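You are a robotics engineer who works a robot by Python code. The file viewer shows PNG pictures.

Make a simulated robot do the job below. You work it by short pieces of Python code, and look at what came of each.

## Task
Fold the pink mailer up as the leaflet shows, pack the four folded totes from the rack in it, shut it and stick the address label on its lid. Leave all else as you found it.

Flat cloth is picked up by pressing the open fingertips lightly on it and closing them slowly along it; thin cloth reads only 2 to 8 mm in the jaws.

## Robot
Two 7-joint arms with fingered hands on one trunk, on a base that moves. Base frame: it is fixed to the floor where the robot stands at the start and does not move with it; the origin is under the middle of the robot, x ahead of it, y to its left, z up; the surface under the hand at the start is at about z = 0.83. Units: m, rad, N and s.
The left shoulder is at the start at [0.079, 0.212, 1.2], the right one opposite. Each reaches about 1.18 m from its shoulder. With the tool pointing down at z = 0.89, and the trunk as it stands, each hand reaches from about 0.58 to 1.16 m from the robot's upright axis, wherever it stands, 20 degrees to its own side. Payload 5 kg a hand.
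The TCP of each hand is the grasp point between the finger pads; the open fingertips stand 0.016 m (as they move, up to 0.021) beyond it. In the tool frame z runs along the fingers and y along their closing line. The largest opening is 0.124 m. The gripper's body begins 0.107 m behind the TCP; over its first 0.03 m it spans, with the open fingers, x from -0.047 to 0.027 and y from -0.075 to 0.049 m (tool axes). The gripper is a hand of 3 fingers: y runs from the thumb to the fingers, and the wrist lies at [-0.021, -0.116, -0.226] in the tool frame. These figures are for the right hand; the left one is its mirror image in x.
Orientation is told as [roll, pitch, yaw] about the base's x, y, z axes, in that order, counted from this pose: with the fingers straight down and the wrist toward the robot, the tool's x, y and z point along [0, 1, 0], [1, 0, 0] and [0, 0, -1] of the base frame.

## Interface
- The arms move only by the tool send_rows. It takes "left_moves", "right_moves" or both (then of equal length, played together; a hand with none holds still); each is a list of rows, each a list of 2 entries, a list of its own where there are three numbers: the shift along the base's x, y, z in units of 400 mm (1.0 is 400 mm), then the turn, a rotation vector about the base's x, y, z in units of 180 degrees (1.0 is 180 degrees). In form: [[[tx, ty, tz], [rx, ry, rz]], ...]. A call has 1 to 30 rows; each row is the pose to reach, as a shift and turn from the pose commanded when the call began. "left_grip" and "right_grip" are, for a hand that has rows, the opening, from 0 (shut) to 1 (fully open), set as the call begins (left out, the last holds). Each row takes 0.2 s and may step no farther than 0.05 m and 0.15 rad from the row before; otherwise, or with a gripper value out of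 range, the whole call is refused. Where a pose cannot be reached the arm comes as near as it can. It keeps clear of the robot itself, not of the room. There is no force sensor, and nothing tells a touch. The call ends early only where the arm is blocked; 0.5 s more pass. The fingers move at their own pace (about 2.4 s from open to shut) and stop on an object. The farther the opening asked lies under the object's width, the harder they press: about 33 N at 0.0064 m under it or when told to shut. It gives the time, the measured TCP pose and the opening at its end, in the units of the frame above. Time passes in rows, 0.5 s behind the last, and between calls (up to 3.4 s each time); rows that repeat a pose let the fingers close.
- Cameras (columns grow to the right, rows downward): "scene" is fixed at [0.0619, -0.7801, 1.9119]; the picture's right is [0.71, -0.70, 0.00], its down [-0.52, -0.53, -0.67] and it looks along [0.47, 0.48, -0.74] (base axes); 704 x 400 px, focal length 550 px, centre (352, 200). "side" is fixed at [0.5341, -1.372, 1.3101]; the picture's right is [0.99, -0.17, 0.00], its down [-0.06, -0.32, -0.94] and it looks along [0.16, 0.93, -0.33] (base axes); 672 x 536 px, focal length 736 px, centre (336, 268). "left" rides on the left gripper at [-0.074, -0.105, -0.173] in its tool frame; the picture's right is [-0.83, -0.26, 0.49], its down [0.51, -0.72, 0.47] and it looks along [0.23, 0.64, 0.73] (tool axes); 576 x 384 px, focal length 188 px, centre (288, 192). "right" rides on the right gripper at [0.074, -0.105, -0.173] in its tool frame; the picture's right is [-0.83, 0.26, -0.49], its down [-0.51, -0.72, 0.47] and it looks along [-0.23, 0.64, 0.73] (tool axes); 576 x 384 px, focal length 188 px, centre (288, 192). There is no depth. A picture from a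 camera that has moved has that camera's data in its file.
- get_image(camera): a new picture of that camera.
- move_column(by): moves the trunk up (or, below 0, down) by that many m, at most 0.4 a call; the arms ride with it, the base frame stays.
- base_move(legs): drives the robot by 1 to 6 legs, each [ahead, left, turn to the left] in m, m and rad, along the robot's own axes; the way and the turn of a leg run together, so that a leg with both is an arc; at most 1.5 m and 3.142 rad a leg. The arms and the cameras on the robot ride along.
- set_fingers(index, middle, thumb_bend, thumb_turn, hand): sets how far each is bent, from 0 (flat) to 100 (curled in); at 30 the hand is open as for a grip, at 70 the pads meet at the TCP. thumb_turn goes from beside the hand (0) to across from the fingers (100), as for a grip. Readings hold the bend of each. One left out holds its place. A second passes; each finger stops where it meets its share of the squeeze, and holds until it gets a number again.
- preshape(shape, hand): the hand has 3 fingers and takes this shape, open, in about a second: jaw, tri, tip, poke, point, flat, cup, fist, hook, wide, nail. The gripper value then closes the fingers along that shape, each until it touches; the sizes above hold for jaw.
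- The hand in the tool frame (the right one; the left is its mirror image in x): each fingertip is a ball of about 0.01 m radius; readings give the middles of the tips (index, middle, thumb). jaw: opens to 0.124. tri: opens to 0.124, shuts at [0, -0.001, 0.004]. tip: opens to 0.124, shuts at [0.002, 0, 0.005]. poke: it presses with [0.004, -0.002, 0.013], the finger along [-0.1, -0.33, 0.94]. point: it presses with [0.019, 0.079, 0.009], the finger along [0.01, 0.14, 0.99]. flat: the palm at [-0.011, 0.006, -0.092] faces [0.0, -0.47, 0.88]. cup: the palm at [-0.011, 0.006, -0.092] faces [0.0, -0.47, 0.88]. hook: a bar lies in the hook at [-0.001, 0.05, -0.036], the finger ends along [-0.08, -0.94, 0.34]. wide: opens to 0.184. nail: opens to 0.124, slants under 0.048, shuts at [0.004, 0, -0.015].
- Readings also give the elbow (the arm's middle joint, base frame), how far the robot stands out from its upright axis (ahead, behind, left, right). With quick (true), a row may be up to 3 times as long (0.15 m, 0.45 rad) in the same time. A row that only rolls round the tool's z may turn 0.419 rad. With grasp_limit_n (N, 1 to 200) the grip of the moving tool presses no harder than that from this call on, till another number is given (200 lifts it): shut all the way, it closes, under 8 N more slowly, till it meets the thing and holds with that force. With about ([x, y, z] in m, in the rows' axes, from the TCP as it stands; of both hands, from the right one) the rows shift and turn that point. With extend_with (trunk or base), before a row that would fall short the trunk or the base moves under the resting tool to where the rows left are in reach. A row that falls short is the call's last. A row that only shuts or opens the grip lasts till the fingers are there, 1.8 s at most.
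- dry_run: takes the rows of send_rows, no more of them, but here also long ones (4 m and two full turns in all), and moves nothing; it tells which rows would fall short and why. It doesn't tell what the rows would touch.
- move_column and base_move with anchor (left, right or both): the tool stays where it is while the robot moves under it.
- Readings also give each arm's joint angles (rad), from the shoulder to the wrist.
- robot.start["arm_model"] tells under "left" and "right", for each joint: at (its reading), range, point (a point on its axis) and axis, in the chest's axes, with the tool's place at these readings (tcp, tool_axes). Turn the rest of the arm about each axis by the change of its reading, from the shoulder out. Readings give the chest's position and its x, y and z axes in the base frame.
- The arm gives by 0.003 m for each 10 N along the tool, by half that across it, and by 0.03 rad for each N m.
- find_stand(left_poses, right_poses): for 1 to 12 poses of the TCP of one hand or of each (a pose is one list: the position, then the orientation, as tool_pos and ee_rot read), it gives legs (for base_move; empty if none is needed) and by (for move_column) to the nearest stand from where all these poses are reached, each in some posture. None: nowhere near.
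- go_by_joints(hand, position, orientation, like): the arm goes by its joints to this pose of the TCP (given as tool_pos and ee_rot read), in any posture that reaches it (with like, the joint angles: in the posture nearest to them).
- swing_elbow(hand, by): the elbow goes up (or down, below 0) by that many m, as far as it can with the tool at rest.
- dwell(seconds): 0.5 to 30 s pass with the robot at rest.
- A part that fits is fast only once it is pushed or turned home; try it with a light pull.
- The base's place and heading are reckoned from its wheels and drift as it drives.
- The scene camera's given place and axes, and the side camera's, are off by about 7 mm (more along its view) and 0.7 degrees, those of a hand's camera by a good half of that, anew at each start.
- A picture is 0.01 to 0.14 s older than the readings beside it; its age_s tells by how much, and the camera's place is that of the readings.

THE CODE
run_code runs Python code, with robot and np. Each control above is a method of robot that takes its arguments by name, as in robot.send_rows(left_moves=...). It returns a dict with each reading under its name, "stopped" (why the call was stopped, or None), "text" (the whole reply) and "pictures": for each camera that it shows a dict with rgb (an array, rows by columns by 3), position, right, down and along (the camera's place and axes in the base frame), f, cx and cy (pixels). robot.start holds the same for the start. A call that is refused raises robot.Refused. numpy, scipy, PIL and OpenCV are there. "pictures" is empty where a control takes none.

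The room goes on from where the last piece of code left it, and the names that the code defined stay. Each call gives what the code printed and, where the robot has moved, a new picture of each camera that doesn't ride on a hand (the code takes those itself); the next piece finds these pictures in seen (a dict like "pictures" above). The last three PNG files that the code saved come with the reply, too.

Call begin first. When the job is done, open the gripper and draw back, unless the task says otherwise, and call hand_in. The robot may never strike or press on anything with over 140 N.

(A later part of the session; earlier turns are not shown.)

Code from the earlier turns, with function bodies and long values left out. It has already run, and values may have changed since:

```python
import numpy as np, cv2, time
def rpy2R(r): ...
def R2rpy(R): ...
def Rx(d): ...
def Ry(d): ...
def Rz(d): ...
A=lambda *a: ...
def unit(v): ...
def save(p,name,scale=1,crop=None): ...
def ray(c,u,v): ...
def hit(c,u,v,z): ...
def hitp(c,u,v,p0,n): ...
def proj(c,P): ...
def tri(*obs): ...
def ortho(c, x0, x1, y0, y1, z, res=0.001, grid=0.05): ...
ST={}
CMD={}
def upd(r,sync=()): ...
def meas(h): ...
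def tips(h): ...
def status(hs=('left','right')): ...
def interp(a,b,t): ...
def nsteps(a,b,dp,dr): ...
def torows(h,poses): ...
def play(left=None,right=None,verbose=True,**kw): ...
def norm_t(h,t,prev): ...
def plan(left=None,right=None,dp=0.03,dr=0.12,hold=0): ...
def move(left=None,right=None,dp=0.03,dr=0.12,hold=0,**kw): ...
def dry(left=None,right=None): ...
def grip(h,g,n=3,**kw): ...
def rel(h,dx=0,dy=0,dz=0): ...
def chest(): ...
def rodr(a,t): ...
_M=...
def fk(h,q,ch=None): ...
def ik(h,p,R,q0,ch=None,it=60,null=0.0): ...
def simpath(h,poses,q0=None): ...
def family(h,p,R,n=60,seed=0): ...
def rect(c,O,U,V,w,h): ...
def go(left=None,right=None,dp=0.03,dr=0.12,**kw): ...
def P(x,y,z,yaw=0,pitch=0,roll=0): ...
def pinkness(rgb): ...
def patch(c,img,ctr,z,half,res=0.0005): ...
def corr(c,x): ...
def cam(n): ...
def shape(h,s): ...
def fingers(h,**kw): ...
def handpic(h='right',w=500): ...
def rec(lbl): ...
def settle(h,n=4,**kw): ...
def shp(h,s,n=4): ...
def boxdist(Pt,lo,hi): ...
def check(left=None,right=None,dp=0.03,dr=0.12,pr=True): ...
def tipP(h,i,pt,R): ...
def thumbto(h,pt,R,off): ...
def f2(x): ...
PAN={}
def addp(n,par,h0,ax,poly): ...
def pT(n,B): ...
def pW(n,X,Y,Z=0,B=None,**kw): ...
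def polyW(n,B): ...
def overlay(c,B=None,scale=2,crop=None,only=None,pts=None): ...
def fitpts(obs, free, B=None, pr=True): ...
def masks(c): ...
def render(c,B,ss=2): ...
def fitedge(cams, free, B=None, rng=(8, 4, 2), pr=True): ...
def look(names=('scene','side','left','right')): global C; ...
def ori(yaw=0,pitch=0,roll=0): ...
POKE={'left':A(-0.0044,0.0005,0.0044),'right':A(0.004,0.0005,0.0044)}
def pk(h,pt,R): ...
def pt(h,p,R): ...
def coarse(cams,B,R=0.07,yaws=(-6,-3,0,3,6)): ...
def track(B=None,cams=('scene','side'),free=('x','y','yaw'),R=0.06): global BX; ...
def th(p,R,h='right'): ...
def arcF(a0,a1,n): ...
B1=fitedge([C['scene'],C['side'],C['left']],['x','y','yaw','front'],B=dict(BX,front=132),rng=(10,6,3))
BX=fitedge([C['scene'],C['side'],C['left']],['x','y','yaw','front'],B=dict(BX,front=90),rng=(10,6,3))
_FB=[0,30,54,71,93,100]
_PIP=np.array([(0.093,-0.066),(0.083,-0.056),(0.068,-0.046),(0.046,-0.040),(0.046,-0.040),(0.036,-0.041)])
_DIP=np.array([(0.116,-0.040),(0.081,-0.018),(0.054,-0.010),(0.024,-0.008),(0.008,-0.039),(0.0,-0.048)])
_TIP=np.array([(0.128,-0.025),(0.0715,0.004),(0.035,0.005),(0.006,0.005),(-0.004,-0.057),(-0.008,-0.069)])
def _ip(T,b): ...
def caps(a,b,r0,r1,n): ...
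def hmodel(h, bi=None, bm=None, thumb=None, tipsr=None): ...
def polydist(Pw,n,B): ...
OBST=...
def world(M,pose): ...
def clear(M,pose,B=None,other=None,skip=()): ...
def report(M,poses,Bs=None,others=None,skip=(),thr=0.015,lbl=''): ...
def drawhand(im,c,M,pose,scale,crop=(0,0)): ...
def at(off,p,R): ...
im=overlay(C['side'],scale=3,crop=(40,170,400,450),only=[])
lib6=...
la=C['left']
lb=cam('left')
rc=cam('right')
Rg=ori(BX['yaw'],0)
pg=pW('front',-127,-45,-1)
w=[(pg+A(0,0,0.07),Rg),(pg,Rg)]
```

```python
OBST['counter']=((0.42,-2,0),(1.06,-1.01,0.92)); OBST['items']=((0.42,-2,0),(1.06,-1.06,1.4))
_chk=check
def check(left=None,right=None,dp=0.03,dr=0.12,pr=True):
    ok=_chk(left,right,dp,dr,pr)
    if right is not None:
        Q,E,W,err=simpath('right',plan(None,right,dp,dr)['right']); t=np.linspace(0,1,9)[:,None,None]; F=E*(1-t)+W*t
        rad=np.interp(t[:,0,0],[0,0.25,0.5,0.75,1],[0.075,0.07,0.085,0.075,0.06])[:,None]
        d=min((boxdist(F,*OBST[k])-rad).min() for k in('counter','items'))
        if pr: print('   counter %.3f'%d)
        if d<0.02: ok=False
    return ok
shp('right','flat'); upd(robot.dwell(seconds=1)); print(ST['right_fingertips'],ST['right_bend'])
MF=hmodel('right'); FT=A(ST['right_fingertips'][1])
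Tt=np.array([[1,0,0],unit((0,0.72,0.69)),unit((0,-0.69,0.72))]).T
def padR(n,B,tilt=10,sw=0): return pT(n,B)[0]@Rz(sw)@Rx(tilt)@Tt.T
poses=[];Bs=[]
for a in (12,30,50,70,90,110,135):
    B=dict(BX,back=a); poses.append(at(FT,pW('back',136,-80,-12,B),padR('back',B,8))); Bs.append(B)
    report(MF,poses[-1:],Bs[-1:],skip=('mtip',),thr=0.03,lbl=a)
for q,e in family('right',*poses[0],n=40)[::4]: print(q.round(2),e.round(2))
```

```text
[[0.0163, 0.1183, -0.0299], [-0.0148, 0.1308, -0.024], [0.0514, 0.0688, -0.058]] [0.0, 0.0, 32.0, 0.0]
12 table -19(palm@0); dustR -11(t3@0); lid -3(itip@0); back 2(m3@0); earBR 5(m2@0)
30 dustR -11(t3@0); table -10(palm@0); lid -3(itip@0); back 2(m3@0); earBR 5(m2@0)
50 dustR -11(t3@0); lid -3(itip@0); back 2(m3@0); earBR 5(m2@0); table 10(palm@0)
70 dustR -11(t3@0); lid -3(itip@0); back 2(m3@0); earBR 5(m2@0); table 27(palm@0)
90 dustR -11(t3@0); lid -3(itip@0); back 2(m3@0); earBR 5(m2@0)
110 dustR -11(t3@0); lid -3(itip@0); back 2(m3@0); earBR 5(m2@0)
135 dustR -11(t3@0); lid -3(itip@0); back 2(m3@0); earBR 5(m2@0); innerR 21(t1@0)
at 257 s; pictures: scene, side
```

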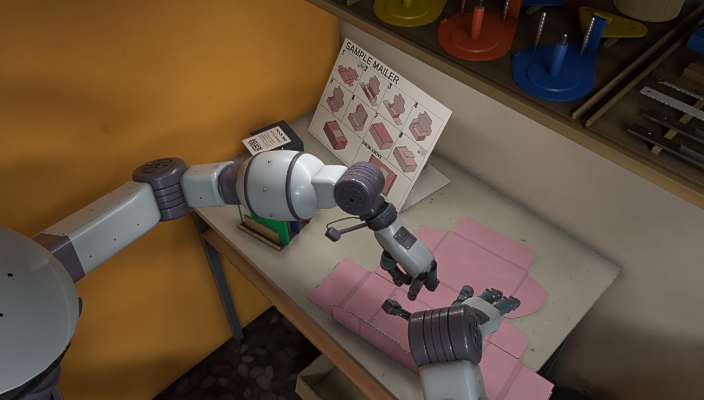

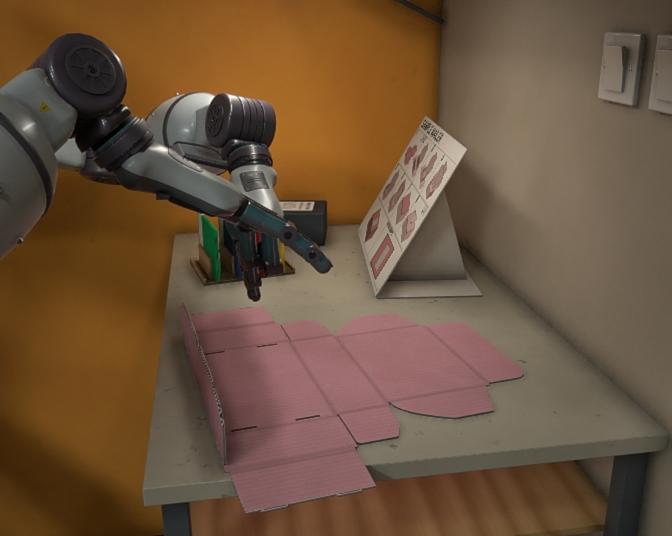

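```python
settle('right',index=0,middle=0,thumb_bend=0,thumb_turn=0); print(ST['right_fingertips'],ST['right_bend'])
MF=hmodel('right')
def flatR(yaw,dip,roll):
    # fingers point along yaw, dip degrees below level; roll 0 = palm down, +90 = thumb up
    Wm=np.array([[0,1,0],[1,0,0],[0,0,-1.]]).T
    return Rz(yaw)@Ry(dip)@Rx(roll)@Wm@Tt.T
tp=pW('back',150,-80,15)
for yaw in (70,85,100):
    for dip in (5,20):
        out=[]
        for roll in (-120,-90,-45,0,45,90,135,180):
            fam=[(q,e) for q,e in family('right',*at(FT,tp,flatR(yaw,dip,roll)),n=8) if e[2]>0.85]
            out.append('%d:%s'%(roll,'-' if not fam else '%.2f'%max(np.minimum(q-_M['right'][5][:,0],_M['right'][5][:,1]-q).min() for q,e in fam)))
        print(yaw,dip,out)
```

```text
[[0.0163, 0.1183, -0.0299], [-0.0148, 0.1308, -0.024], [0.1321, -0.0567, -0.1097]] [0.0, 0.0, 0.0, 5.0]
70 5 ['-120:0.90', '-90:0.84', '-45:0.81', '0:0.69', '45:0.62', '90:0.59', '135:0.54', '180:0.89']
70 20 ['-120:0.91', '-90:0.99', '-45:0.81', '0:0.80', '45:0.72', '90:0.64', '135:0.71', '180:1.05']
85 5 ['-120:-', '-90:-', '-45:-', '0:-', '45:0.21', '90:0.27', '135:0.32', '180:0.31']
85 20 ['-120:0.48', '-90:0.46', '-45:0.40', '0:0.44', '45:0.38', '90:0.42', '135:0.48', '180:0.44']
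100 5 ['-120:-', '-90:-', '-45:-', '0:-', '45:-', '90:-', '135:-', '180:-']
100 20 ['-120:-', '-90:-', '-45:-', '0:-', '45:-', '90:-', '135:-', '180:-']
at 260 s; pictures: scene, side
```

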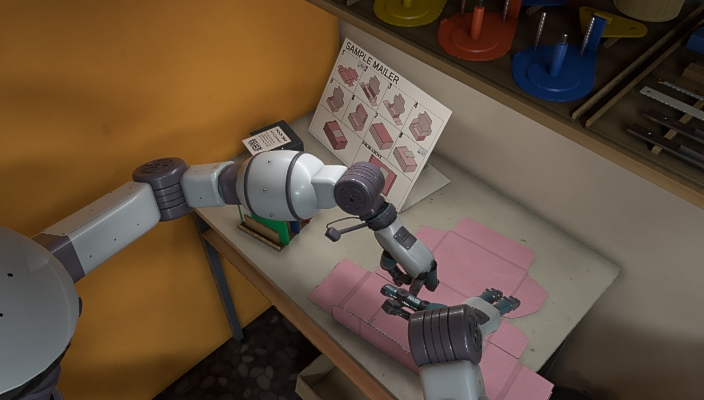

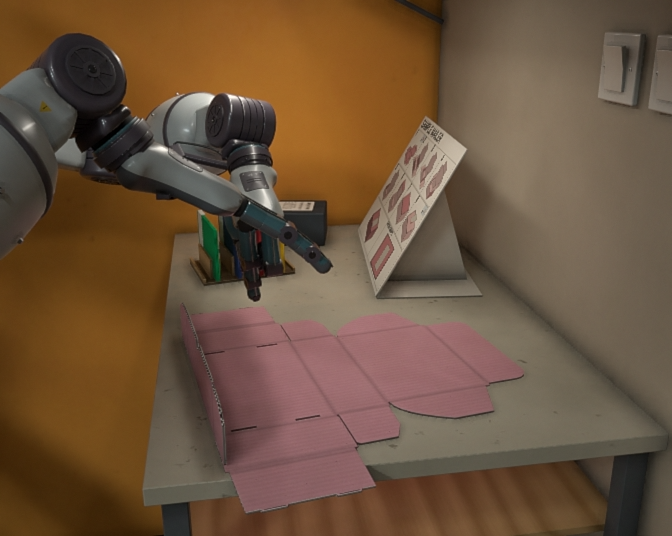

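```python
go(right=P(0.45,-0.72,1.05,20,-15))
go(left=P(0.58,-0.42,1.02,-10,0)); shp('left','jaw'); grip('left',0.4,n=6)
look(('scene','side','left')); BX=fitedge([C['scene'],C['side'],C['left']],['x','y','yaw','front'],rng=(6,3))
Rg=ori(BX['yaw'],0); pg=pW('front',-124,-25,-1)
w=[(pg+A(0,0,0.07),Rg),(pg,Rg)]
report(hmodel('left'),w,others=(hmodel('right'),meas('right')),thr=0.05)
go(left=w,dp=0.02)
grip('left',0,n=8,grasp_limit_n=12); status(['left']); print(ST['left_fingertips'])
```

```text
{'x': 0.5776, 'y': -0.463, 'yaw': 8.2407, 'front': 90.1714} n 658 med 0.39
 front 23(itip@1); base 32(itip@1); table 34(itip@1)
left p [ 0.5054 -0.4984  0.8798] rpy [ 0.1 -0.4  8.3] err mm [0.8 0.4 0.3] deg [ 0.2 -0.4  0. ] gap 0.0 bend [70.0, 70.0, 70.0, 100.0]
    q [1.927, 0.115, -1.592, 1.773, 0.757, -1.71, 1.765] elbow [0.3924, -0.0511, 1.1133]
[[-0.009, 0.0076, 0.0037], [0.0152, 0.0076, 0.0069], [0.0002, -0.0097, 0.0045]]
at 277 s; pictures: scene, side
```

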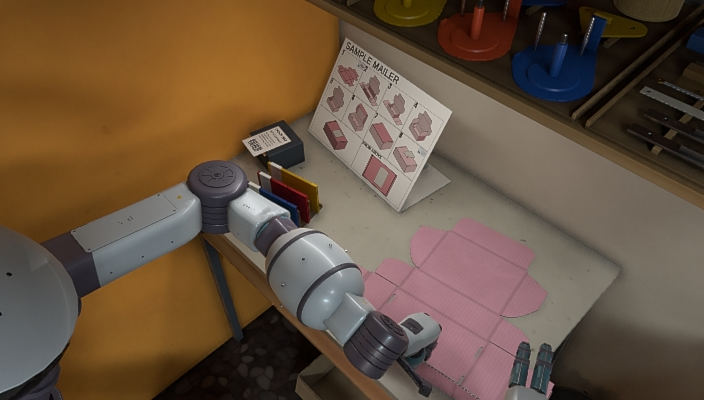

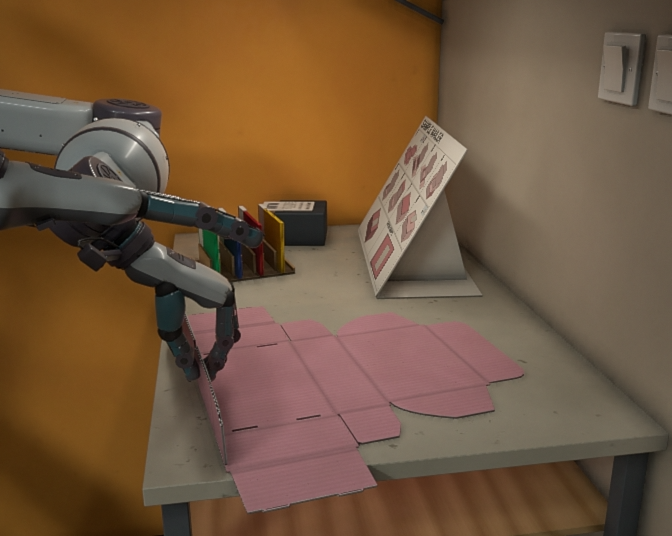

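```python
def carry(h,B0,B1,n=12,dz=0):
    R0_,t0=pT('base',B0); p,R=CMD[h]; pl=R0_.T@(p-t0); Rl=R0_.T@R; out=[]
    for t in np.linspace(0,1,n+1)[1:]:
        B={k:B0[k]+(B1[k]-B0[k])*t for k in B0}; Rb,tb=pT('base',B); out.append((Rb@pl+tb+A(0,0,dz),Rb@Rl))
    return out
grip('left',0,n=2,grasp_limit_n=25)
Bt=dict(BX,x=0.585,y=-0.475,yaw=-20)
go(left=carry('left',BX,Bt,dz=0.002),dp=0.01,dr=0.05,hold=2); status(['left'])
look(); track(Bt,R=0.04); save(overlay(C['scene']),'s')
```

```text
left p [ 0.5058 -0.4723  0.8815] rpy [  0.   -0.1 -19.8] err mm [ 2.  -0.3 -0. ] deg [-0.  -0.1  0.2] gap 0.0 bend [70.0, 71.0, 70.0, 100.0]
    q [1.967, 0.286, -1.618, 1.89, 0.792, -1.356, 1.346] elbow [0.3847, 0.032, 1.1276]
{'x': 0.5853, 'y': -0.4658, 'yaw': -13.1069} n 333 med 0.37
at 280 s; pictures: scene, side, s.png
```

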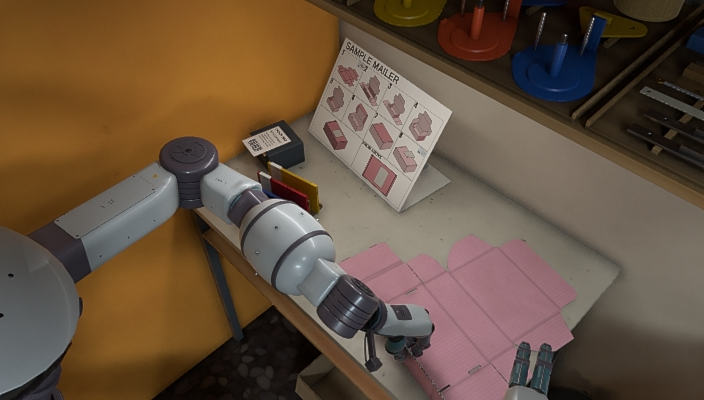

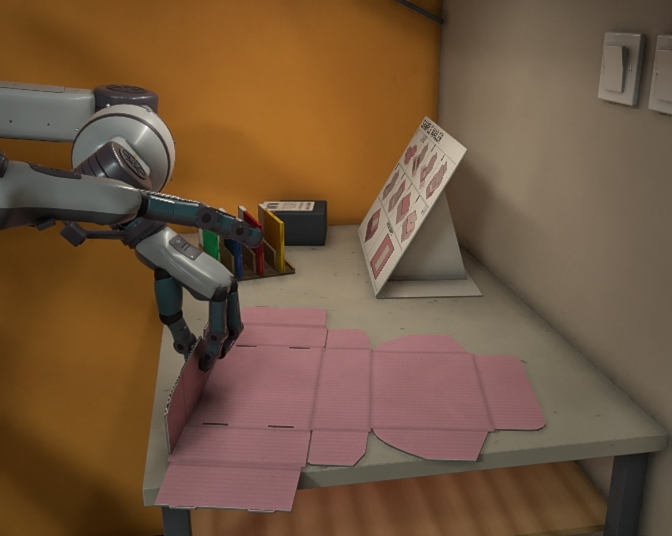

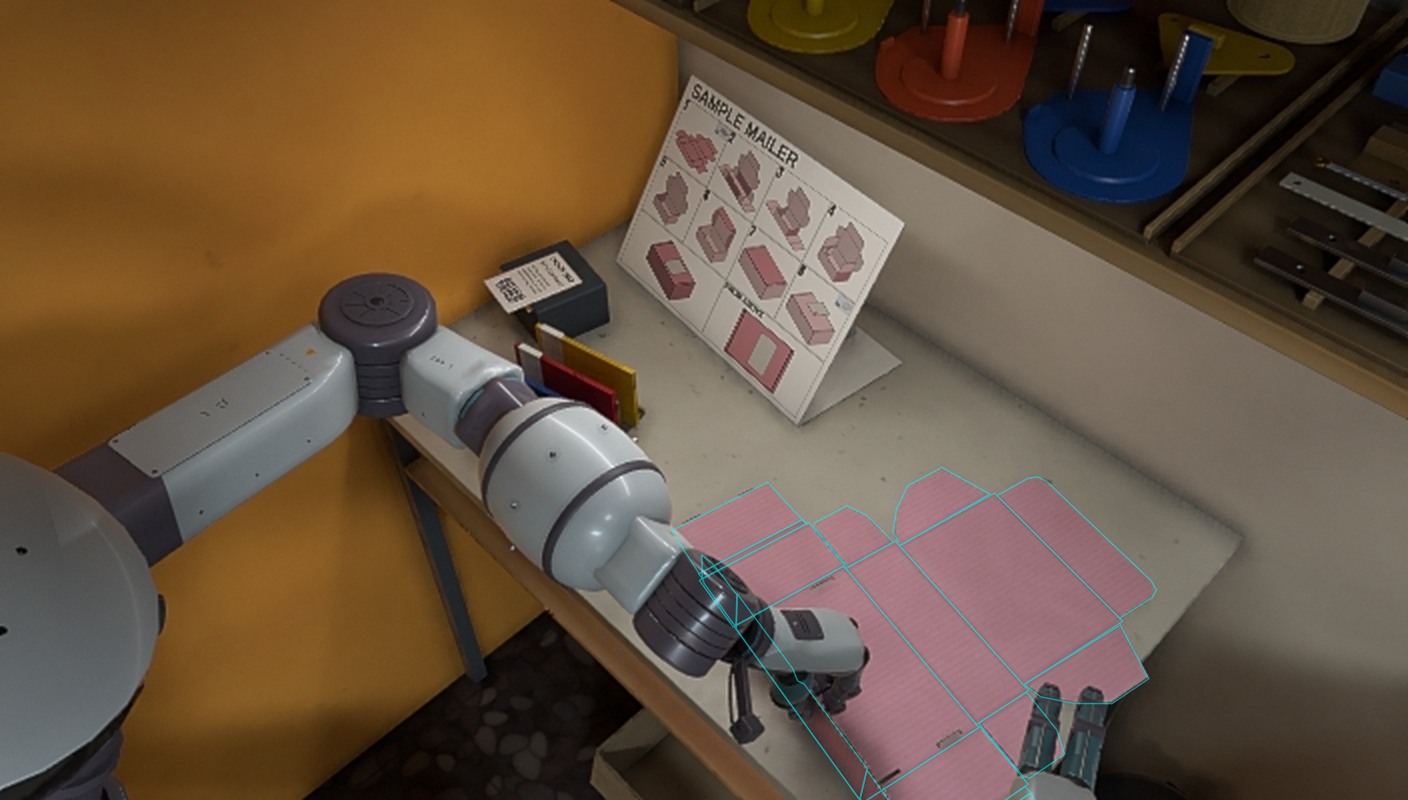

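```python
Bt=dict(BX,x=0.585,y=-0.475,yaw=-21)
go(left=carry('left',BX,Bt,n=5),dp=0.01,dr=0.05,hold=2)
grip('left',0.4,n=6,grasp_limit_n=200); go(left=rel('left',0,0,0.09)); shp('left','poke')
look(); track(Bt,R=0.02); BX=fitedge([C['scene'],C['side'],C['left']],['x','y','yaw','front'],rng=(6,3))
MF=hmodel('right')
def palmup(B,X,Y,Zo,tilt,sw): return at(FT,pW('back',X,Y,Zo,B),padR('back',B,tilt,sw))
seqA=[(0,235,-215,-30,10,-25),(0,235,-158,-28,10,-25),(14,235,-152,-12,8,-25),(18,215,-125,-12,6,-12),(21,200,-85,-12,6,-3),(35,170,-80,-12,8,0),(50,145,-80,-12,8,0),(70,134,-80,-12,8,0),(92,134,-80,-12,8,0)]
poses=[palmup(dict(BX,back=s[0]),*s[1:]) for s in seqA]; Bs=[dict(BX,back=s[0]) for s in seqA]
for p,B in zip(poses,Bs): report(MF,[p],[B],skip=('mtip',),thr=0.04,lbl=B['back'])
fam=family('right',*poses[0],n=40)
for q,e in fam[::4]:
    Q,E,W,err=simpath('right',poses,q); rg=_M['right'][5]; print(q.round(2),e.round(2),err.max().round(4),np.minimum(Q-rg[:,0],rg[:,1]-Q).min(0).round(2))
print(W.round(2)); print(ST['right_joint angles'])
```

```text
{'x': 0.5843, 'y': -0.4754, 'yaw': -20.7423} n 352 med 0.39
{'x': 0.5837, 'y': -0.475, 'yaw': -20.826, 'front': 91.5174} n 537 med 0.31
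0 counter -21(wrist@0); items 21(cam@0)
0 dustR 16(itip@0); counter 24(cam@0); table 28(m3@0)
14 dustR -1(itip@0); table 31(m3@0); counter 31(cam@0)
18 dustR -3(itip@0); table 19(m2@0); lid 20(m3@0); counter 21(wrist@0)
21 lid -3(itip@0); dustR 0(itip@0); table 12(m1@0); back 38(m2@0)
35 lid -3(itip@0); dustR 3(m2@0); back 12(m2@0); earBR 16(m2@0); table 23(m1@0)
50 lid -3(itip@0); back 2(m3@0); dustR 3(i2@0); earBR 5(m2@0); table 26(m1@0)
70 lid -3(itip@0); back 2(m3@0); dustR 3(i2@0); earBR 5(m2@0); table 35(m1@0); innerR 36(palm@0)
92 lid -3(itip@0); back 2(m3@0); dustR 3(i2@0); earBR 5(m2@0); innerR 35(palm@0)
[ 1.03  0.41  0.54  0.87 -1.17  1.47 -1.67] [ 0.15 -0.7   0.83] 0.0002 [1.74 0.73 2.03 0.75 1.53 0.04 0.06]
[ 0.97  0.54  0.26  0.87 -0.86  1.35 -1.75] [ 0.12 -0.75  0.85] 0.0001 [1.77 0.87 2.3  0.75 1.64 0.13 0.03]
[ 0.95  0.61  0.11  0.87  2.45 -1.29  1.34] [ 0.11 -0.77  0.86] 0.0002 [1.77 0.95 2.44 0.75 0.41 0.26 1.66]
[ 0.96  0.75 -0.21  0.87  2.81 -1.22  1.2 ] [ 0.1  -0.81  0.89] 0.0001 [1.73 1.08 2.18 0.75 0.06 0.39 1.8 ]
[ 0.96  0.75 -0.23  0.87  2.83 -1.22  1.19] [ 0.1  -0.81  0.89] 0.0001 [1.73 1.09 2.16 0.75 0.03 0.4  1.81]
[ 1.16  0.96 -0.92  0.87 -2.82 -1.22  0.91] [ 0.11 -0.87  0.97] 0.0002 [0.99 1.27 0.42 0.75 0.03 0.45 2.09]
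[ 1.2   0.97 -1.01  0.88 -2.76 -1.22  0.89] [ 0.12 -0.87  0.98] 0.0002 [0.99 1.27 0.42 0.75 0.03 0.45 2.11]
[ 1.22  0.98 -1.06  0.87 -2.72 -1.23  0.87] [ 0.12 -0.87  0.98] 0.0002 [0.99 1.27 0.42 0.75 0.03 0.45 2.13]
[ 1.48  1.01 -1.61  0.88 -2.36 -1.32  0.74] [ 0.15 -0.88  1.03] 0.0002 [0.99 1.27 0.42 0.75 0.03 0.44 2.27]
[ 1.78  0.95 -2.25  0.87 -1.95 -1.48  0.63] [ 0.2  -0.86  1.08] 0.0001 [0.91 1.2  0.24 0.75 0.12 0.32 2.25]
[[ 0.5  -0.98  0.77]
 [ 0.52 -0.92  0.77]
 [ 0.52 -0.92  0.81]
 [ 0.56 -0.93  0.83]
 [ 0.61 -0.91  0.85]
 [ 0.6  -0.91  0.86]
 [ 0.57 -0.9   0.86]
 [ 0.56 -0.89  0.87]
 [ 0.54 -0.88  0.88]]
[1.148, 1.805, -0.648, 2.185, 1.546, -0.553, 0.222]
at 289 s; pictures: scene, side
```

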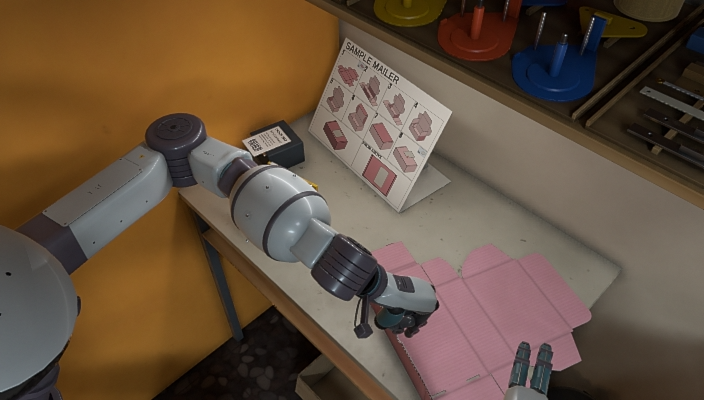

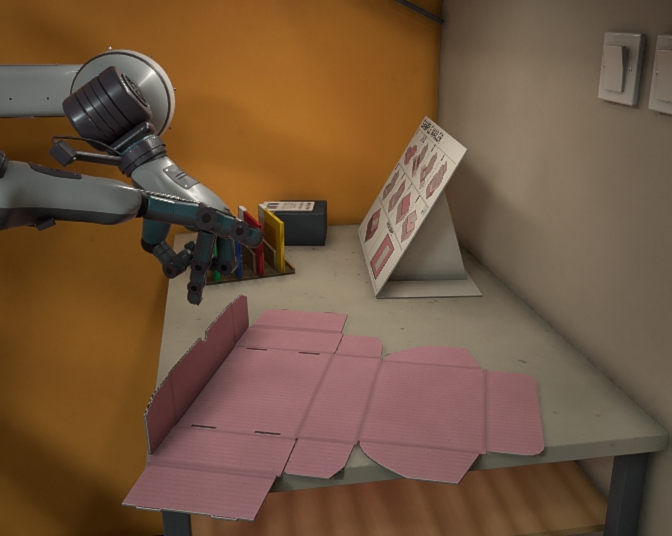

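```python
settle('right',index=0,middle=0,thumb_bend=25,thumb_turn=100); print(ST['right_fingertips'],ST['right_bend'])
MF=hmodel('right')
def backR(n,B,tilt,sw): return pT(n,B)[0]@Rz(sw)@Rx(tilt)@Ry(180)@Tt.T
def bh(B,X,Y,Zo,tilt,sw): return at(FT,pW('back',X,Y,Zo,B),backR('back',B,tilt,sw))
seqA=[(0,240,-210,60,-20,-40),(0,240,-210,-26,0,-40),(0,245,-148,-26,5,-35),(14,245,-145,-12,6,-30),(19,235,-120,-12,6,-15),(22,215,-85,-12,6,-3),(35,190,-80,-12,8,0),(50,170,-80,-12,8,0),(70,163,-80,-12,8,0),(92,163,-80,-12,8,0),(115,163,-80,-12,8,0),(138,163,-80,-12,8,0)]
poses=[bh(dict(BX,back=s[0]),*s[1:]) for s in seqA]; Bs=[dict(BX,back=s[0]) for s in seqA]
for p,B in zip(poses,Bs): report(MF,[p],[B],skip=('mtip',),thr=0.04,lbl=B['back'])
check(right=poses)
o=plan(right=poses[:1])['right']; report(MF,o,BX,thr=0.05,others=(hmodel('left'),meas('left')))
Q,E,W,err=simpath('right',poses); print(np.c_[Q,E,W].round(2))
```

```text
[[0.0163, 0.1183, -0.0299], [-0.0148, 0.1308, -0.024], [0.0011, -0.077, 0.0011]] [0.0, 0.0, 29.0, 98.0]
0 all clear
0 dustR 30(itip@0); counter 38(wrist@0)
0 table -3(itip@0); dustR 13(i2@0); lid 34(itip@0)
14 dustR -1(m2@0); table 9(itip@0); lid 26(itip@0); earBR 39(i1@0)
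19 dustR -1(m1@0); lid 13(itip@0); table 16(itip@0); counter 20(wrist@0); earBR 38(i1@0)
22 dustR -1(i1@0); lid -1(m2@0); table 16(itip@0); back 22(i2@0); earBR 25(i2@0); counter 29(wrist@0)
35 lid -0(m2@0); dustR 0(i2@0); back 3(i2@0); earBR 6(i2@0); table 23(i1@0); counter 36(wrist@0)
50 lid -0(m2@0); back -0(i2@0); dustR 0(m2@0); earBR 1(i2@0); table 27(i1@0)
70 lid -0(m2@0); back -0(i2@0); dustR 0(m2@0); earBR 1(i2@0); table 37(i2@0)
92 lid -0(m2@0); back -0(i2@0); dustR 0(m2@0); earBR 1(i2@0)
115 lid -0(m2@0); back -0(i2@0); dustR 0(m2@0); earBR 1(i2@0)
138 back -0(i2@0); lid -0(m2@0); dustR 0(m2@0); earBR 1(i2@0); base 35(i2@0); sideR 37(i2@0); table 37(i2@0)
right maxerr 0.3794 qend [ 1.91  0.52  0.2   0.06  1.5  -1.98 -2.97] margin [1.06 0.8  1.83 0.03 0.46 0.03 0.03] 
   elbow min [-0.1  -0.97  0.86] max [ 0.33 -0.71  1.27] wrist end [ 0.71 -0.96  1.08] rack 0.584 table 0.069 shelf 0.224
   counter 0.010
 all clear
[[ 1.05  1.23 -0.69  1.49  2.02 -0.5  -0.86  0.03 -0.94  1.06  0.47 -0.91  0.98]
 [ 0.78  0.82 -0.24  1.19  2.41 -0.63 -1.66  0.04 -0.84  0.88  0.46 -0.92  0.78]
 [ 0.89  0.7  -0.25  1.06  2.41 -0.75 -1.77  0.08 -0.79  0.86  0.5  -0.88  0.75]
 [ 1.    0.64 -0.18  0.9   2.42 -0.97 -2.03  0.13 -0.77  0.87  0.54 -0.91  0.77]
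 [ 1.28  0.61 -0.31  0.53  2.34 -1.34 -2.16  0.22 -0.76  0.93  0.6  -0.93  0.79]
 [ 1.56  0.51 -0.43  0.11  2.2  -1.62 -2.33  0.3  -0.71  1.01  0.64 -0.92  0.82]
 [ 1.6   0.5  -0.45  0.07  2.18 -1.68 -2.56  0.31 -0.71  1.02  0.65 -0.92  0.83]
 [ 1.62  0.5  -0.44  0.06  2.18 -1.73 -2.81  0.31 -0.71  1.03  0.65 -0.92  0.85]
 [ 1.68  0.49  0.15  0.06  1.57 -1.8  -2.97  0.32 -0.72  1.06  0.67 -0.93  0.89]
 [ 1.76  0.51  0.01  0.06  1.68 -1.86 -2.97  0.32 -0.73  1.09  0.69 -0.95  0.96]
 [ 1.84  0.53  0.03  0.06  1.68 -1.97 -2.97  0.33 -0.73  1.13  0.69 -0.96  1.02]
 [ 1.91  0.53  0.03  0.06  1.66 -1.98 -2.97  0.33 -0.73  1.15  0.71 -0.96  1.07]]
at 294 s; pictures: scene, side
```

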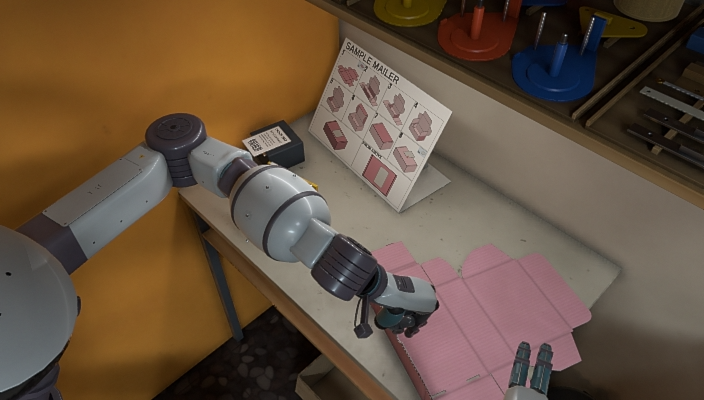

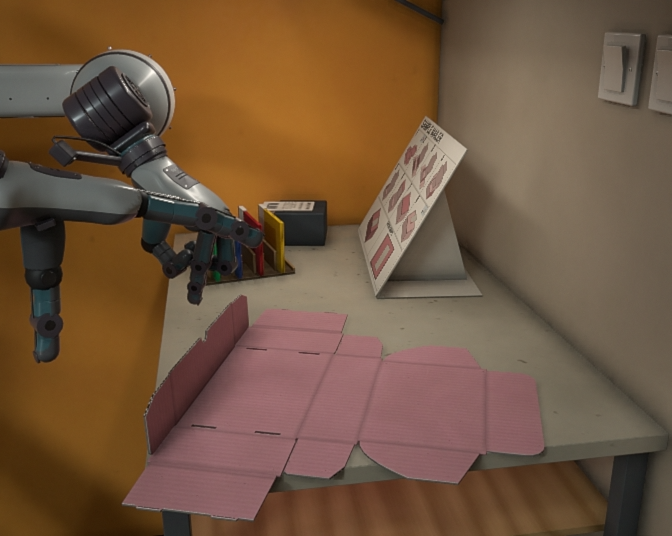

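```python
r=upd(robot.move_column(by=-0.10,anchor='both'),('left','right')); print(r['stopped'],ST['chest position'],ST['chest axes']); status()
def bestq(h,poses,n=40,flip=True):
    rg=_M[h][5]; res=[]; fam=family(h,*poses[0],n=n); qs=[q for q,e in fam]
    if flip:
        for q in list(qs):
            q=q.copy(); q[4]=(q[4]+2*np.pi)%(2*np.pi)-np.pi; q[5]*=-1; q[6]=(q[6]+2*np.pi)%(2*np.pi)-np.pi
            if (q>rg[:,0]+.05).all() and (q<rg[:,1]-.05).all(): qs.append(q)
    for q in qs:
        Q,E,W,err=simpath(h,poses,q); res.append((np.minimum(Q-rg[:,0],rg[:,1]-Q).min() if err.max()<0.002 else -err.max(),Q[0],E))
    res.sort(key=lambda t:-t[0]); return res
seqA[2]=(0,245,-154,-26,5,-35)
poses=[bh(dict(BX,back=s[0]),*s[1:]) for s in seqA]
for m,q,E in bestq('right',poses,n=24)[:10]: print(round(m,2),q.round(2),E.min(0).round(2),E.max(0).round(2))
```

```text
None [-0.08, -0.2816, 1.1135] [[0.8149, -0.0022, -0.5797], [0.0028, 1.0, 0.0001], [0.5797, -0.0017, 0.8149]]
left p [ 0.5043 -0.4712  0.9736] rpy [ -0.2  -0.2 -27.7] err mm [0. 0. 0.] deg [0. 0. 0.] gap 0.0001 bend [71.0, 93.0, 100.0, 100.0]
    q [2.244, 0.307, -1.417, 1.925, 1.093, -1.436, 1.147] elbow [0.4031, 0.0424, 1.1347]
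right p [ 0.4502 -0.7209  1.0522] rpy [  0.2 -15.1  19.8] err mm [0. 0. 0.] deg [0. 0. 0.] gap 0.1836 bend [0.0, 0.0, 29.0, 98.0]
    q [1.271, 1.871, -0.483, 2.171, 1.763, -0.688, 0.143] elbow [-0.1176, -0.9546, 1.2179]
0.65 [ 1.69  1.41 -1.27  1.61 -0.97  0.44  2.35] [ 0.04 -0.96  0.87] [ 0.23 -0.82  1.06]
0.65 [ 1.69  1.41 -1.27  1.61 -0.97  0.44  2.35] [ 0.04 -0.96  0.87] [ 0.23 -0.82  1.06]
0.64 [ 1.64  1.41 -1.2   1.61 -0.99  0.45  2.36] [ 0.04 -0.96  0.86] [ 0.23 -0.82  1.06]
0.53 [ 1.2   1.35 -0.66  1.61 -1.19  0.55  2.47] [ 0.02 -0.95  0.79] [ 0.23 -0.79  1.01]
0.53 [ 1.18  1.34 -0.63  1.61 -1.2   0.56  2.48] [ 0.02 -0.95  0.79] [ 0.23 -0.79  1.01]
0.52 [ 1.16  1.33 -0.61  1.61 -1.21  0.56  2.48] [ 0.02 -0.95  0.79] [ 0.23 -0.78  1.  ]
0.52 [ 1.14  1.33 -0.58  1.61 -1.22  0.57  2.49] [ 0.02 -0.95  0.78] [ 0.23 -0.78  1.  ]
0.49 [ 1.07  1.29 -0.47  1.61 -1.28  0.61  2.51] [ 0.02 -0.95  0.77] [ 0.23 -0.78  0.98]
0.48 [ 1.02  1.27 -0.4   1.61 -1.32  0.64  2.52] [ 0.02 -0.95  0.77] [ 0.24 -0.77  0.97]
0.47 [ 1.01  1.25 -0.37  1.61 -1.33  0.66  2.53] [ 0.02 -0.94  0.76] [ 0.24 -0.77  0.97]
at 296 s; pictures: scene, side
```

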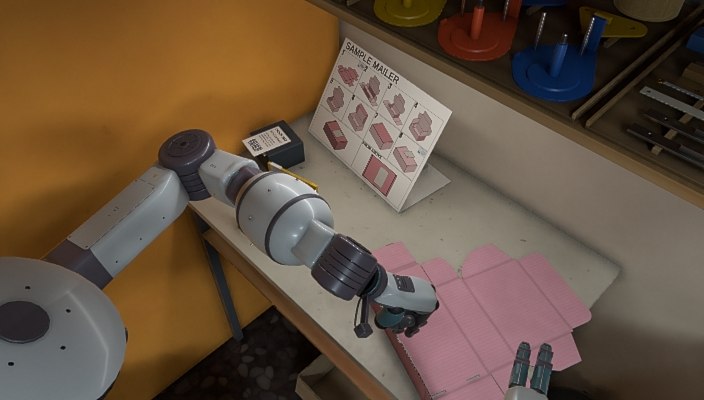

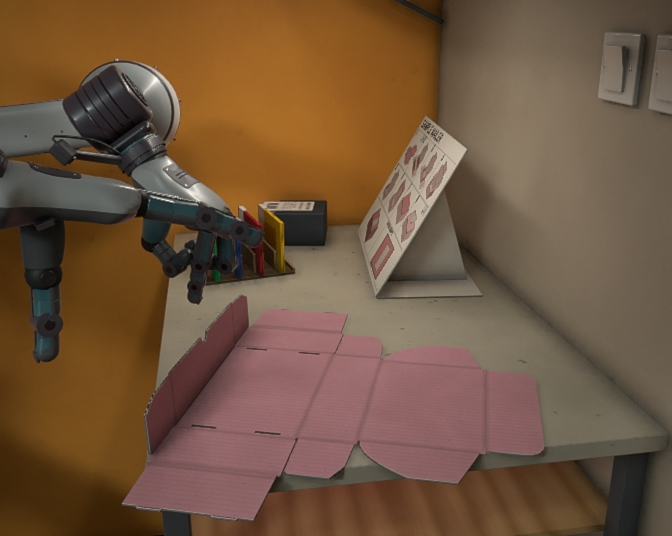

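```python
def gbj(h,pose,like):
    q,e=ik(h,*pose,like); assert e<0.002,e
    r=upd(robot.go_by_joints(hand=h,position=pose[0].tolist(),orientation=R2rpy(pose[1]).tolist(),like=q.tolist()),(h,))
    if r['stopped']: print(r['stopped']); raise RuntimeError('stopped')
go(left=P(0.62,-0.33,1.0,-60,0))
t0=(A(0.52,-0.72,1.06),poses[0][1])
q,e=ik('right',*t0,[1.69,1.41,-1.27,1.61,-0.97,0.44,2.35]); print(q,e,fk('right',q)[2][[3,5]])
gbj('right',t0,q); status(['right'])
RL=ori(BX['yaw']-75,-5); pl=pW('base',18,0); POKE['left']=A(ST['left_fingertips'][0])
ML=hmodel('left'); pin=pk('left',pl+A(0,0,0.012),RL)
for a in (0,80,92,100): report(ML,[pin],dict(BX,back=a),skip=('itip',),thr=0.04,lbl=a)
go(left=[pk('left',pl+A(0,0,0.12),RL),pk('left',pl+A(0,0,0.022),RL)]); move(left=pk('left',pl+A(0,0,0.0055),RL),dp=0.005,hold=1); status(['left'])
check(right=poses)
```

```text
[ 1.309   1.6524 -0.4782  2.0076 -1.2715  0.6856  2.972 ] 0.00016258352954588224 [[-0.0554 -0.9718  1.1406]
 [ 0.3585 -0.8348  1.2196]]
right p [ 0.5198 -0.7191  1.0604] rpy [  0.  -24.2  29.2] err mm [0. 0. 0.] deg [0. 0. 0.] gap 0.1835 bend [0.0, 0.0, 29.0, 98.0]
    q [1.222, 1.676, -0.393, 2.005, -1.239, 0.667, 2.958] elbow [-0.0579, -0.969, 1.1476]
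0 base 9(i3@0); table 11(i3@0)
80 base 9(i3@0); table 11(i3@0); back 28(m1@0); lid 31(m1@0)
92 lid 8(palm@0); base 9(i3@0); table 11(i3@0); dustL 11(wrist@0); tuck 14(wrist@0); back 16(m1@0)
100 dustL -18(wrist@0); lid -17(wrist@0); tuck -16(wrist@0); back 6(m1@0); base 9(i3@0); table 11(i3@0)
left maxerr 0.0000 qend [ 1.97  0.25 -1.27  1.37  1.73 -1.15 -0.66] margin [0.81 0.64 1.29 0.89 1.07 0.77 2.35] 
   elbow min [0.37 0.01 1.  ] max [0.41 0.13 1.09] wrist end [ 0.64 -0.35  1.07] rack -0.000 table 0.090 shelf 0.111
Traceback (most recent call last):
  File "code51", line 13, in <module>
    go(left=[pk('left',pl+A(0,0,0.12),RL),pk('left',pl+A(0,0,0.022),RL)]); move(left=pk('left',pl+A(0,0,0.0055),RL),dp=0.005,hold=1); status(['left'])
    ~~^^^^^^^^^^^^^^^^^^^^^^^^^^^^^^^^^^^^^^^^^^^^^^^^^^^^^^^^^^^^^^^^^^^
  File "code16", line 4, in go
    check(left,right); raise RuntimeError('check failed')
                       ^^^^^^^^^^^^^^^^^^^^^^^^^^^^^^^^^^
RuntimeError: check failed
at 303 s; pictures: scene, side
```

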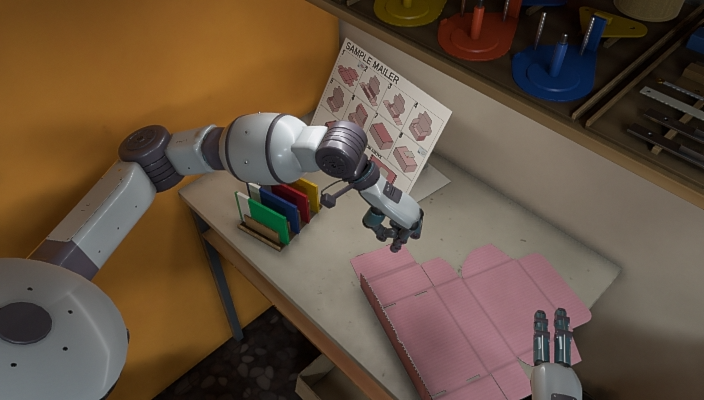

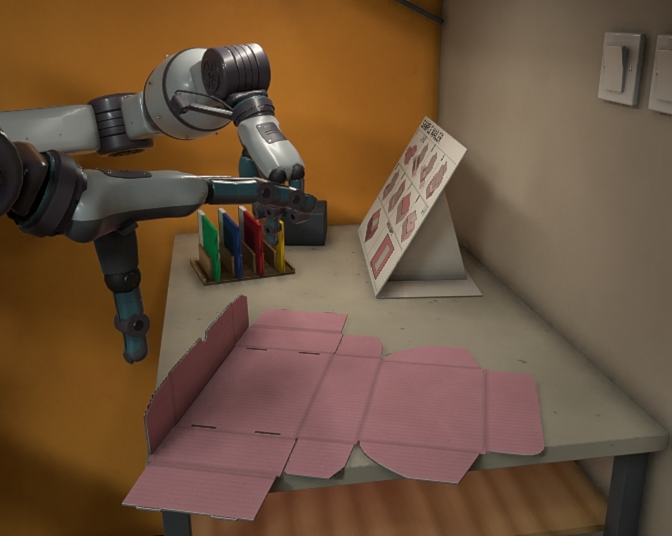

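```python
shp('left','jaw'); settle('left',index=30,middle=30,thumb_bend=10,thumb_turn=100); print(ST['left_fingertips'])
ML=hmodel('left'); F2={'left':np.array(ST['left_fingertips'])[:2].mean(0)}
def pin2(X,Y,dz,ryaw=0,pitch=3,h='left',B=None):
    B=B or BX; return at(F2[h],pW('base',X,Y,0,B)+A(0,0,0.010+dz),ori(B['yaw']+ryaw,pitch))
for X,al in ((25,(0,80,95)),(-38,(60,120,135))):
    for a in al:
        B=dict(BX,back=a); report(ML,[pin2(X,-15,0)],B,skip=('itip','mtip','i3','m3'),thr=0.03,lbl=(X,a),others=(MF,bh(B,163,-80,-12,8,0)))
w=[pin2(25,-15,0.11),pin2(25,-15,0.01)]
check(left=w); report(ML,plan(left=w)['left'],BX,thr=0.03,others=(MF,meas('right')))
```

```text
[[-0.008, 0.0714, 0.0035], [0.0164, 0.0716, 0.0047], [-0.0015, -0.0909, -0.0057]]
(25, 0) front 10(t1@0); table 11(ttip@0); base 20(i2@0)
(25, 80) front 10(t1@0); table 11(ttip@0); base 20(i2@0)
(25, 95) front 10(t1@0); table 11(ttip@0); back 18(i1@0); lid 18(i1@0); base 20(i2@0)
(-38, 60) base 20(i2@0); table 22(i2@0); front 27(i1@0)
(-38, 120) base 20(i2@0); table 22(i2@0); front 27(i1@0)
(-38, 135) lid -4(palm@0); tuck 1(palm@0); base 20(i2@0); table 22(i2@0); front 27(i1@0)
left maxerr 0.0000 qend [ 2.16  0.26 -1.55  1.83  0.99 -1.39  1.25] margin [0.7  0.66 1.02 0.68 1.42 0.54 1.75] 
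   elbow min [0.37 0.02 1.08] max [0.41 0.14 1.14] wrist end [ 0.44 -0.42  1.09] rack 0.079 table 0.170 shelf 0.116
 base 9(mtip@9); table 11(mtip@9); front 15(t1@9)
at 308 s; pictures: scene, side
```

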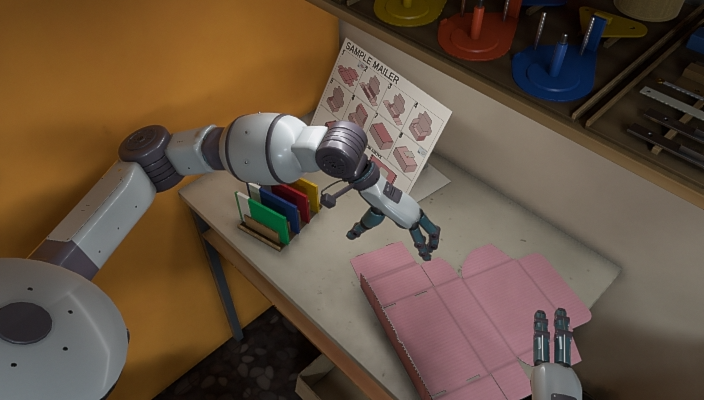

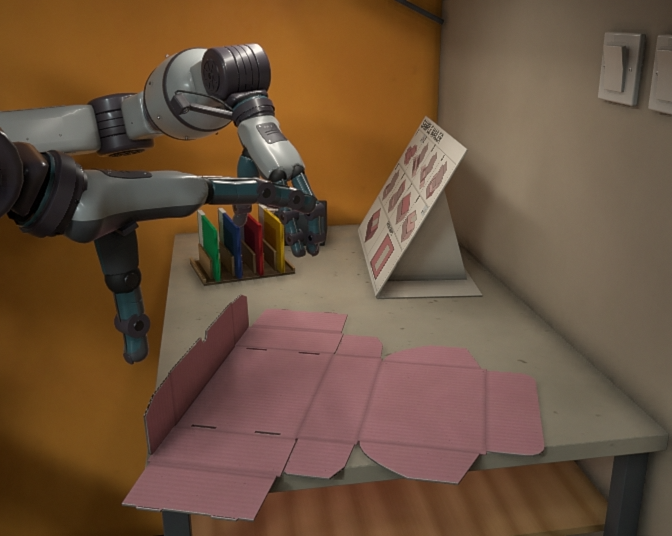

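```python
go(right=poses[0])
go(left=[pin2(22,-20,0.11),pin2(22,-20,0.008)]); move(left=pin2(22,-20,-0.007),dp=0.005,hold=1); status(['left']); print(ST['left_fingertips'],tips('left'))
go(right=poses[1],dp=0.02); go(right=poses[2],dp=0.012,hold=1); status(['right'])
look(); save(overlay(C['side'],scale=3,crop=(100,250,600,536)),'d'); save(overlay(C['left']),'l')
```

```text
left p [ 0.5301 -0.4796  0.8499] rpy [  0.4   1.  -20.7] err mm [0.9 0.5 7.1] deg [-0.3 -2.   0.1] gap 0.1479 bend [30.0, 30.0, 8.0, 96.0]
    q [2.143, 0.265, -1.566, 1.857, 0.923, -1.386, 1.288] elbow [0.4094, 0.0188, 1.0777]
[[-0.0093, 0.0709, 0.0034], [0.0148, 0.0706, 0.0055], [-0.0015, -0.0909, -0.0057]] [[ 0.5931 -0.5133  0.8452]
 [ 0.6013 -0.4906  0.8433]
 [ 0.4446 -0.449   0.8571]]
right p [ 0.6941 -0.7336  0.6908] rpy [  0.1 -48.2  34. ] err mm [ 0.8 -1.5 -1. ] deg [-0.3  0.5 -0.1] gap 0.1835 bend [0.0, 0.0, 29.0, 98.0]
    q [0.913, 0.817, -0.202, 1.311, -0.833, 0.653, 1.632] elbow [0.0626, -0.8357, 0.7923]
at 320 s; pictures: scene, side, d.png, l.png
```

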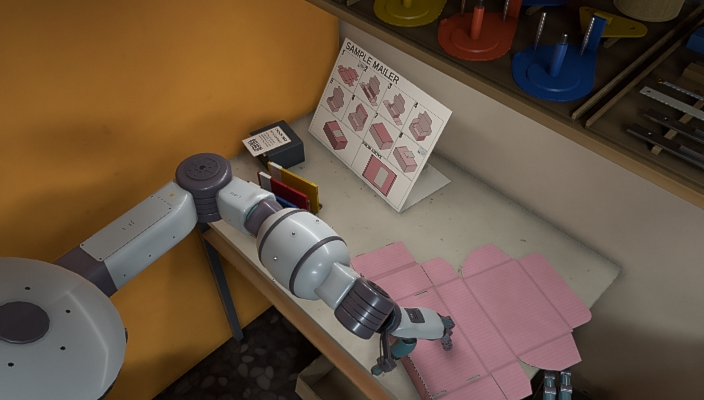

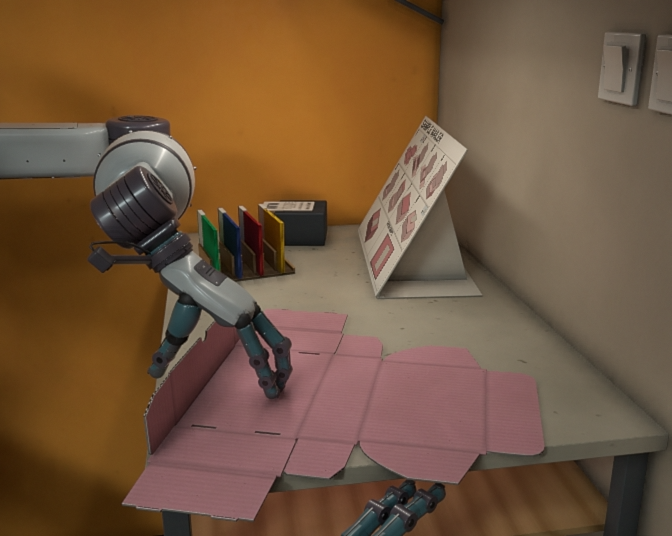

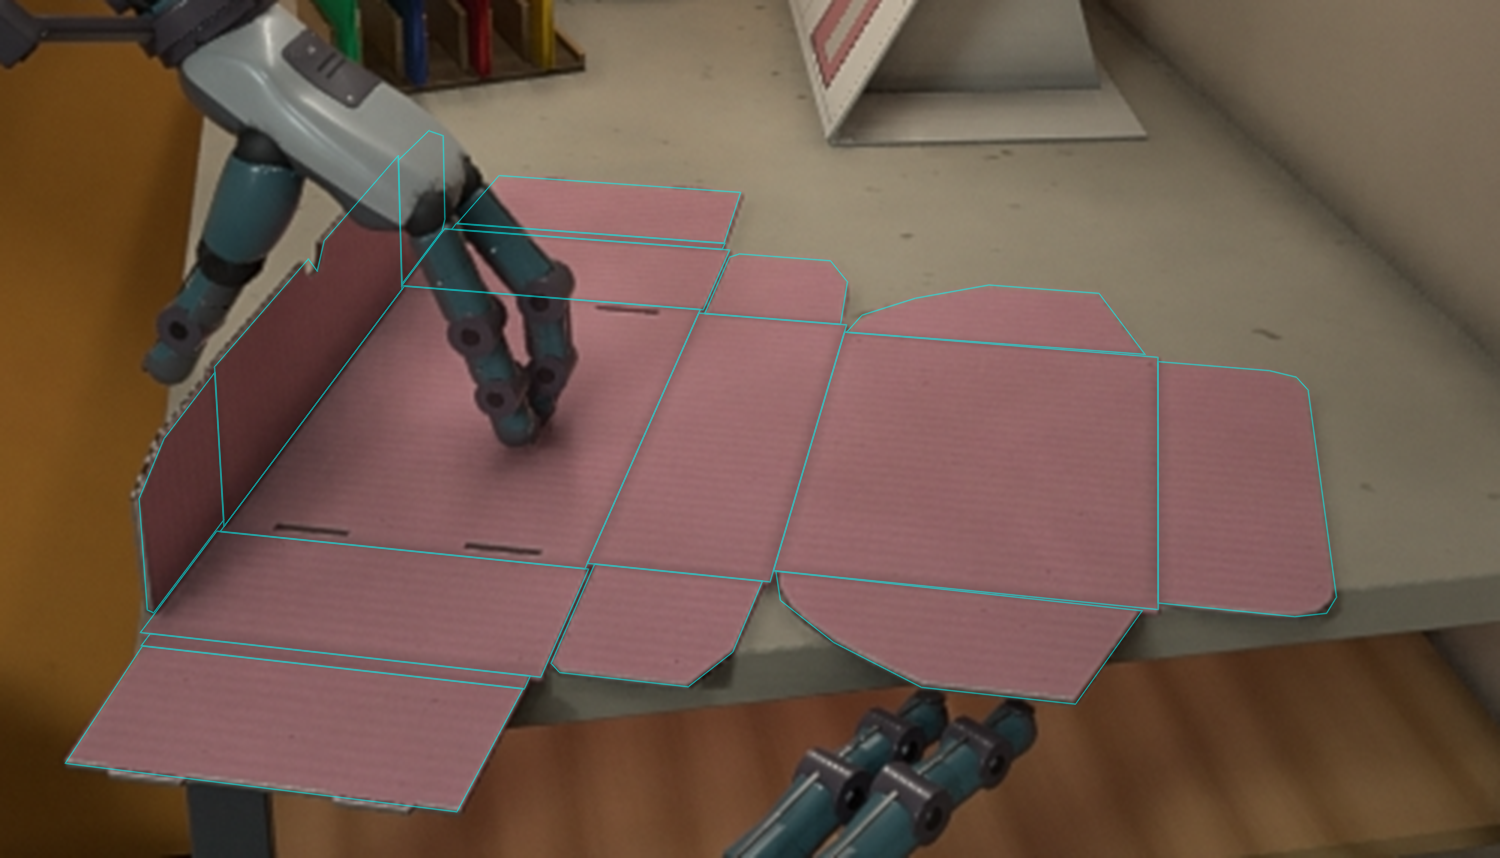

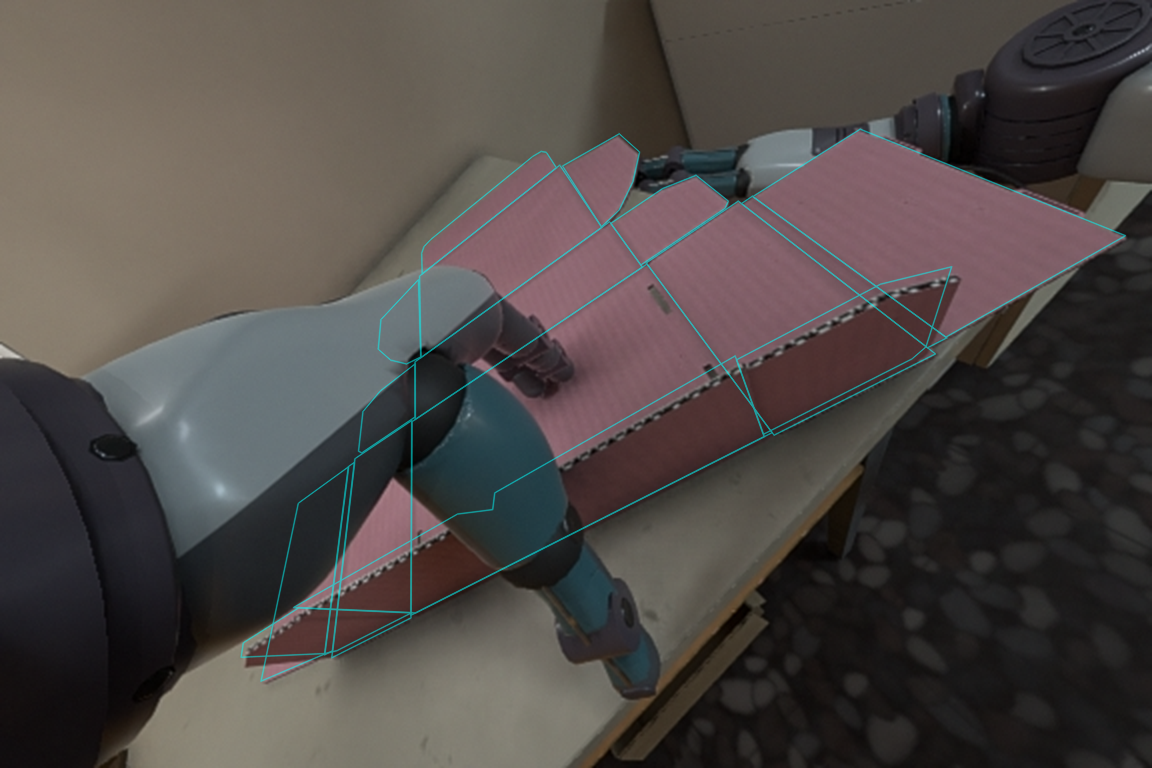

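```python
mid=bh(dict(BX,back=8),245,-153,-12,5,-33)
go(right=[mid,poses[3]],dp=0.01,dr=0.06,hold=1); status()
look(); save(overlay(C['side'],dict(BX,back=10),scale=3,crop=(100,250,600,536)),'d0')
go(right=poses[4:6],dp=0.01,dr=0.06,hold=1); status()
look(); B1=fitedge([C['scene'],C['side'],C['left']],['x','y','yaw','front','back','lid','dustR'],B=dict(BX,back=18,lid=8),rng=(14,8,4))
save(overlay(C['side'],B1,scale=3,crop=(100,250,600,536)),'d'); save(overlay(C['left'],B1),'l')
```

```text
left p [ 0.5303 -0.4808  0.8521] rpy [  0.3   0.6 -21.1] err mm [ 1.1 -0.7  9.3] deg [-0.6 -2.3 -0.3] gap 0.1478 bend [30.0, 30.0, 8.0, 96.0]
    q [2.14, 0.265, -1.567, 1.855, 0.916, -1.377, 1.285] elbow [0.4075, 0.0199, 1.0758]
right p [ 0.7258 -0.7389  0.7375] rpy [-21.3 -54.7  56. ] err mm [-0.2 -1.3 -0.6] deg [-0.2  0.2 -0.1] gap 0.1835 bend [0.0, 2.0, 29.0, 98.0]
    q [1.018, 0.728, -0.12, 1.182, -0.798, 0.855, 1.344] elbow [0.1067, -0.8107, 0.7832]
right maxerr 0.0000 qend [ 1.43  0.67 -0.34  0.74 -0.9   1.42  1.15] margin [1.54 1.07 2.23 0.7  1.96 0.58 1.7 ] 
   elbow min [ 0.13 -0.81  0.79] max [ 0.23 -0.78  0.86] wrist end [ 0.65 -0.93  0.82] rack 0.672 table 0.080 shelf 0.504
   counter 0.015
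Traceback (most recent call last):
  File "code54", line 5, in <module>
    go(right=poses[4:6],dp=0.01,dr=0.06,hold=1); status()
    ~~^^^^^^^^^^^^^^^^^^^^^^^^^^^^^^^^^^^^^^^^^
  File "code16", line 4, in go
    check(left,right); raise RuntimeError('check failed')
                       ^^^^^^^^^^^^^^^^^^^^^^^^^^^^^^^^^^
RuntimeError: check failed
at 322 s; pictures: scene, side, d0.png
```

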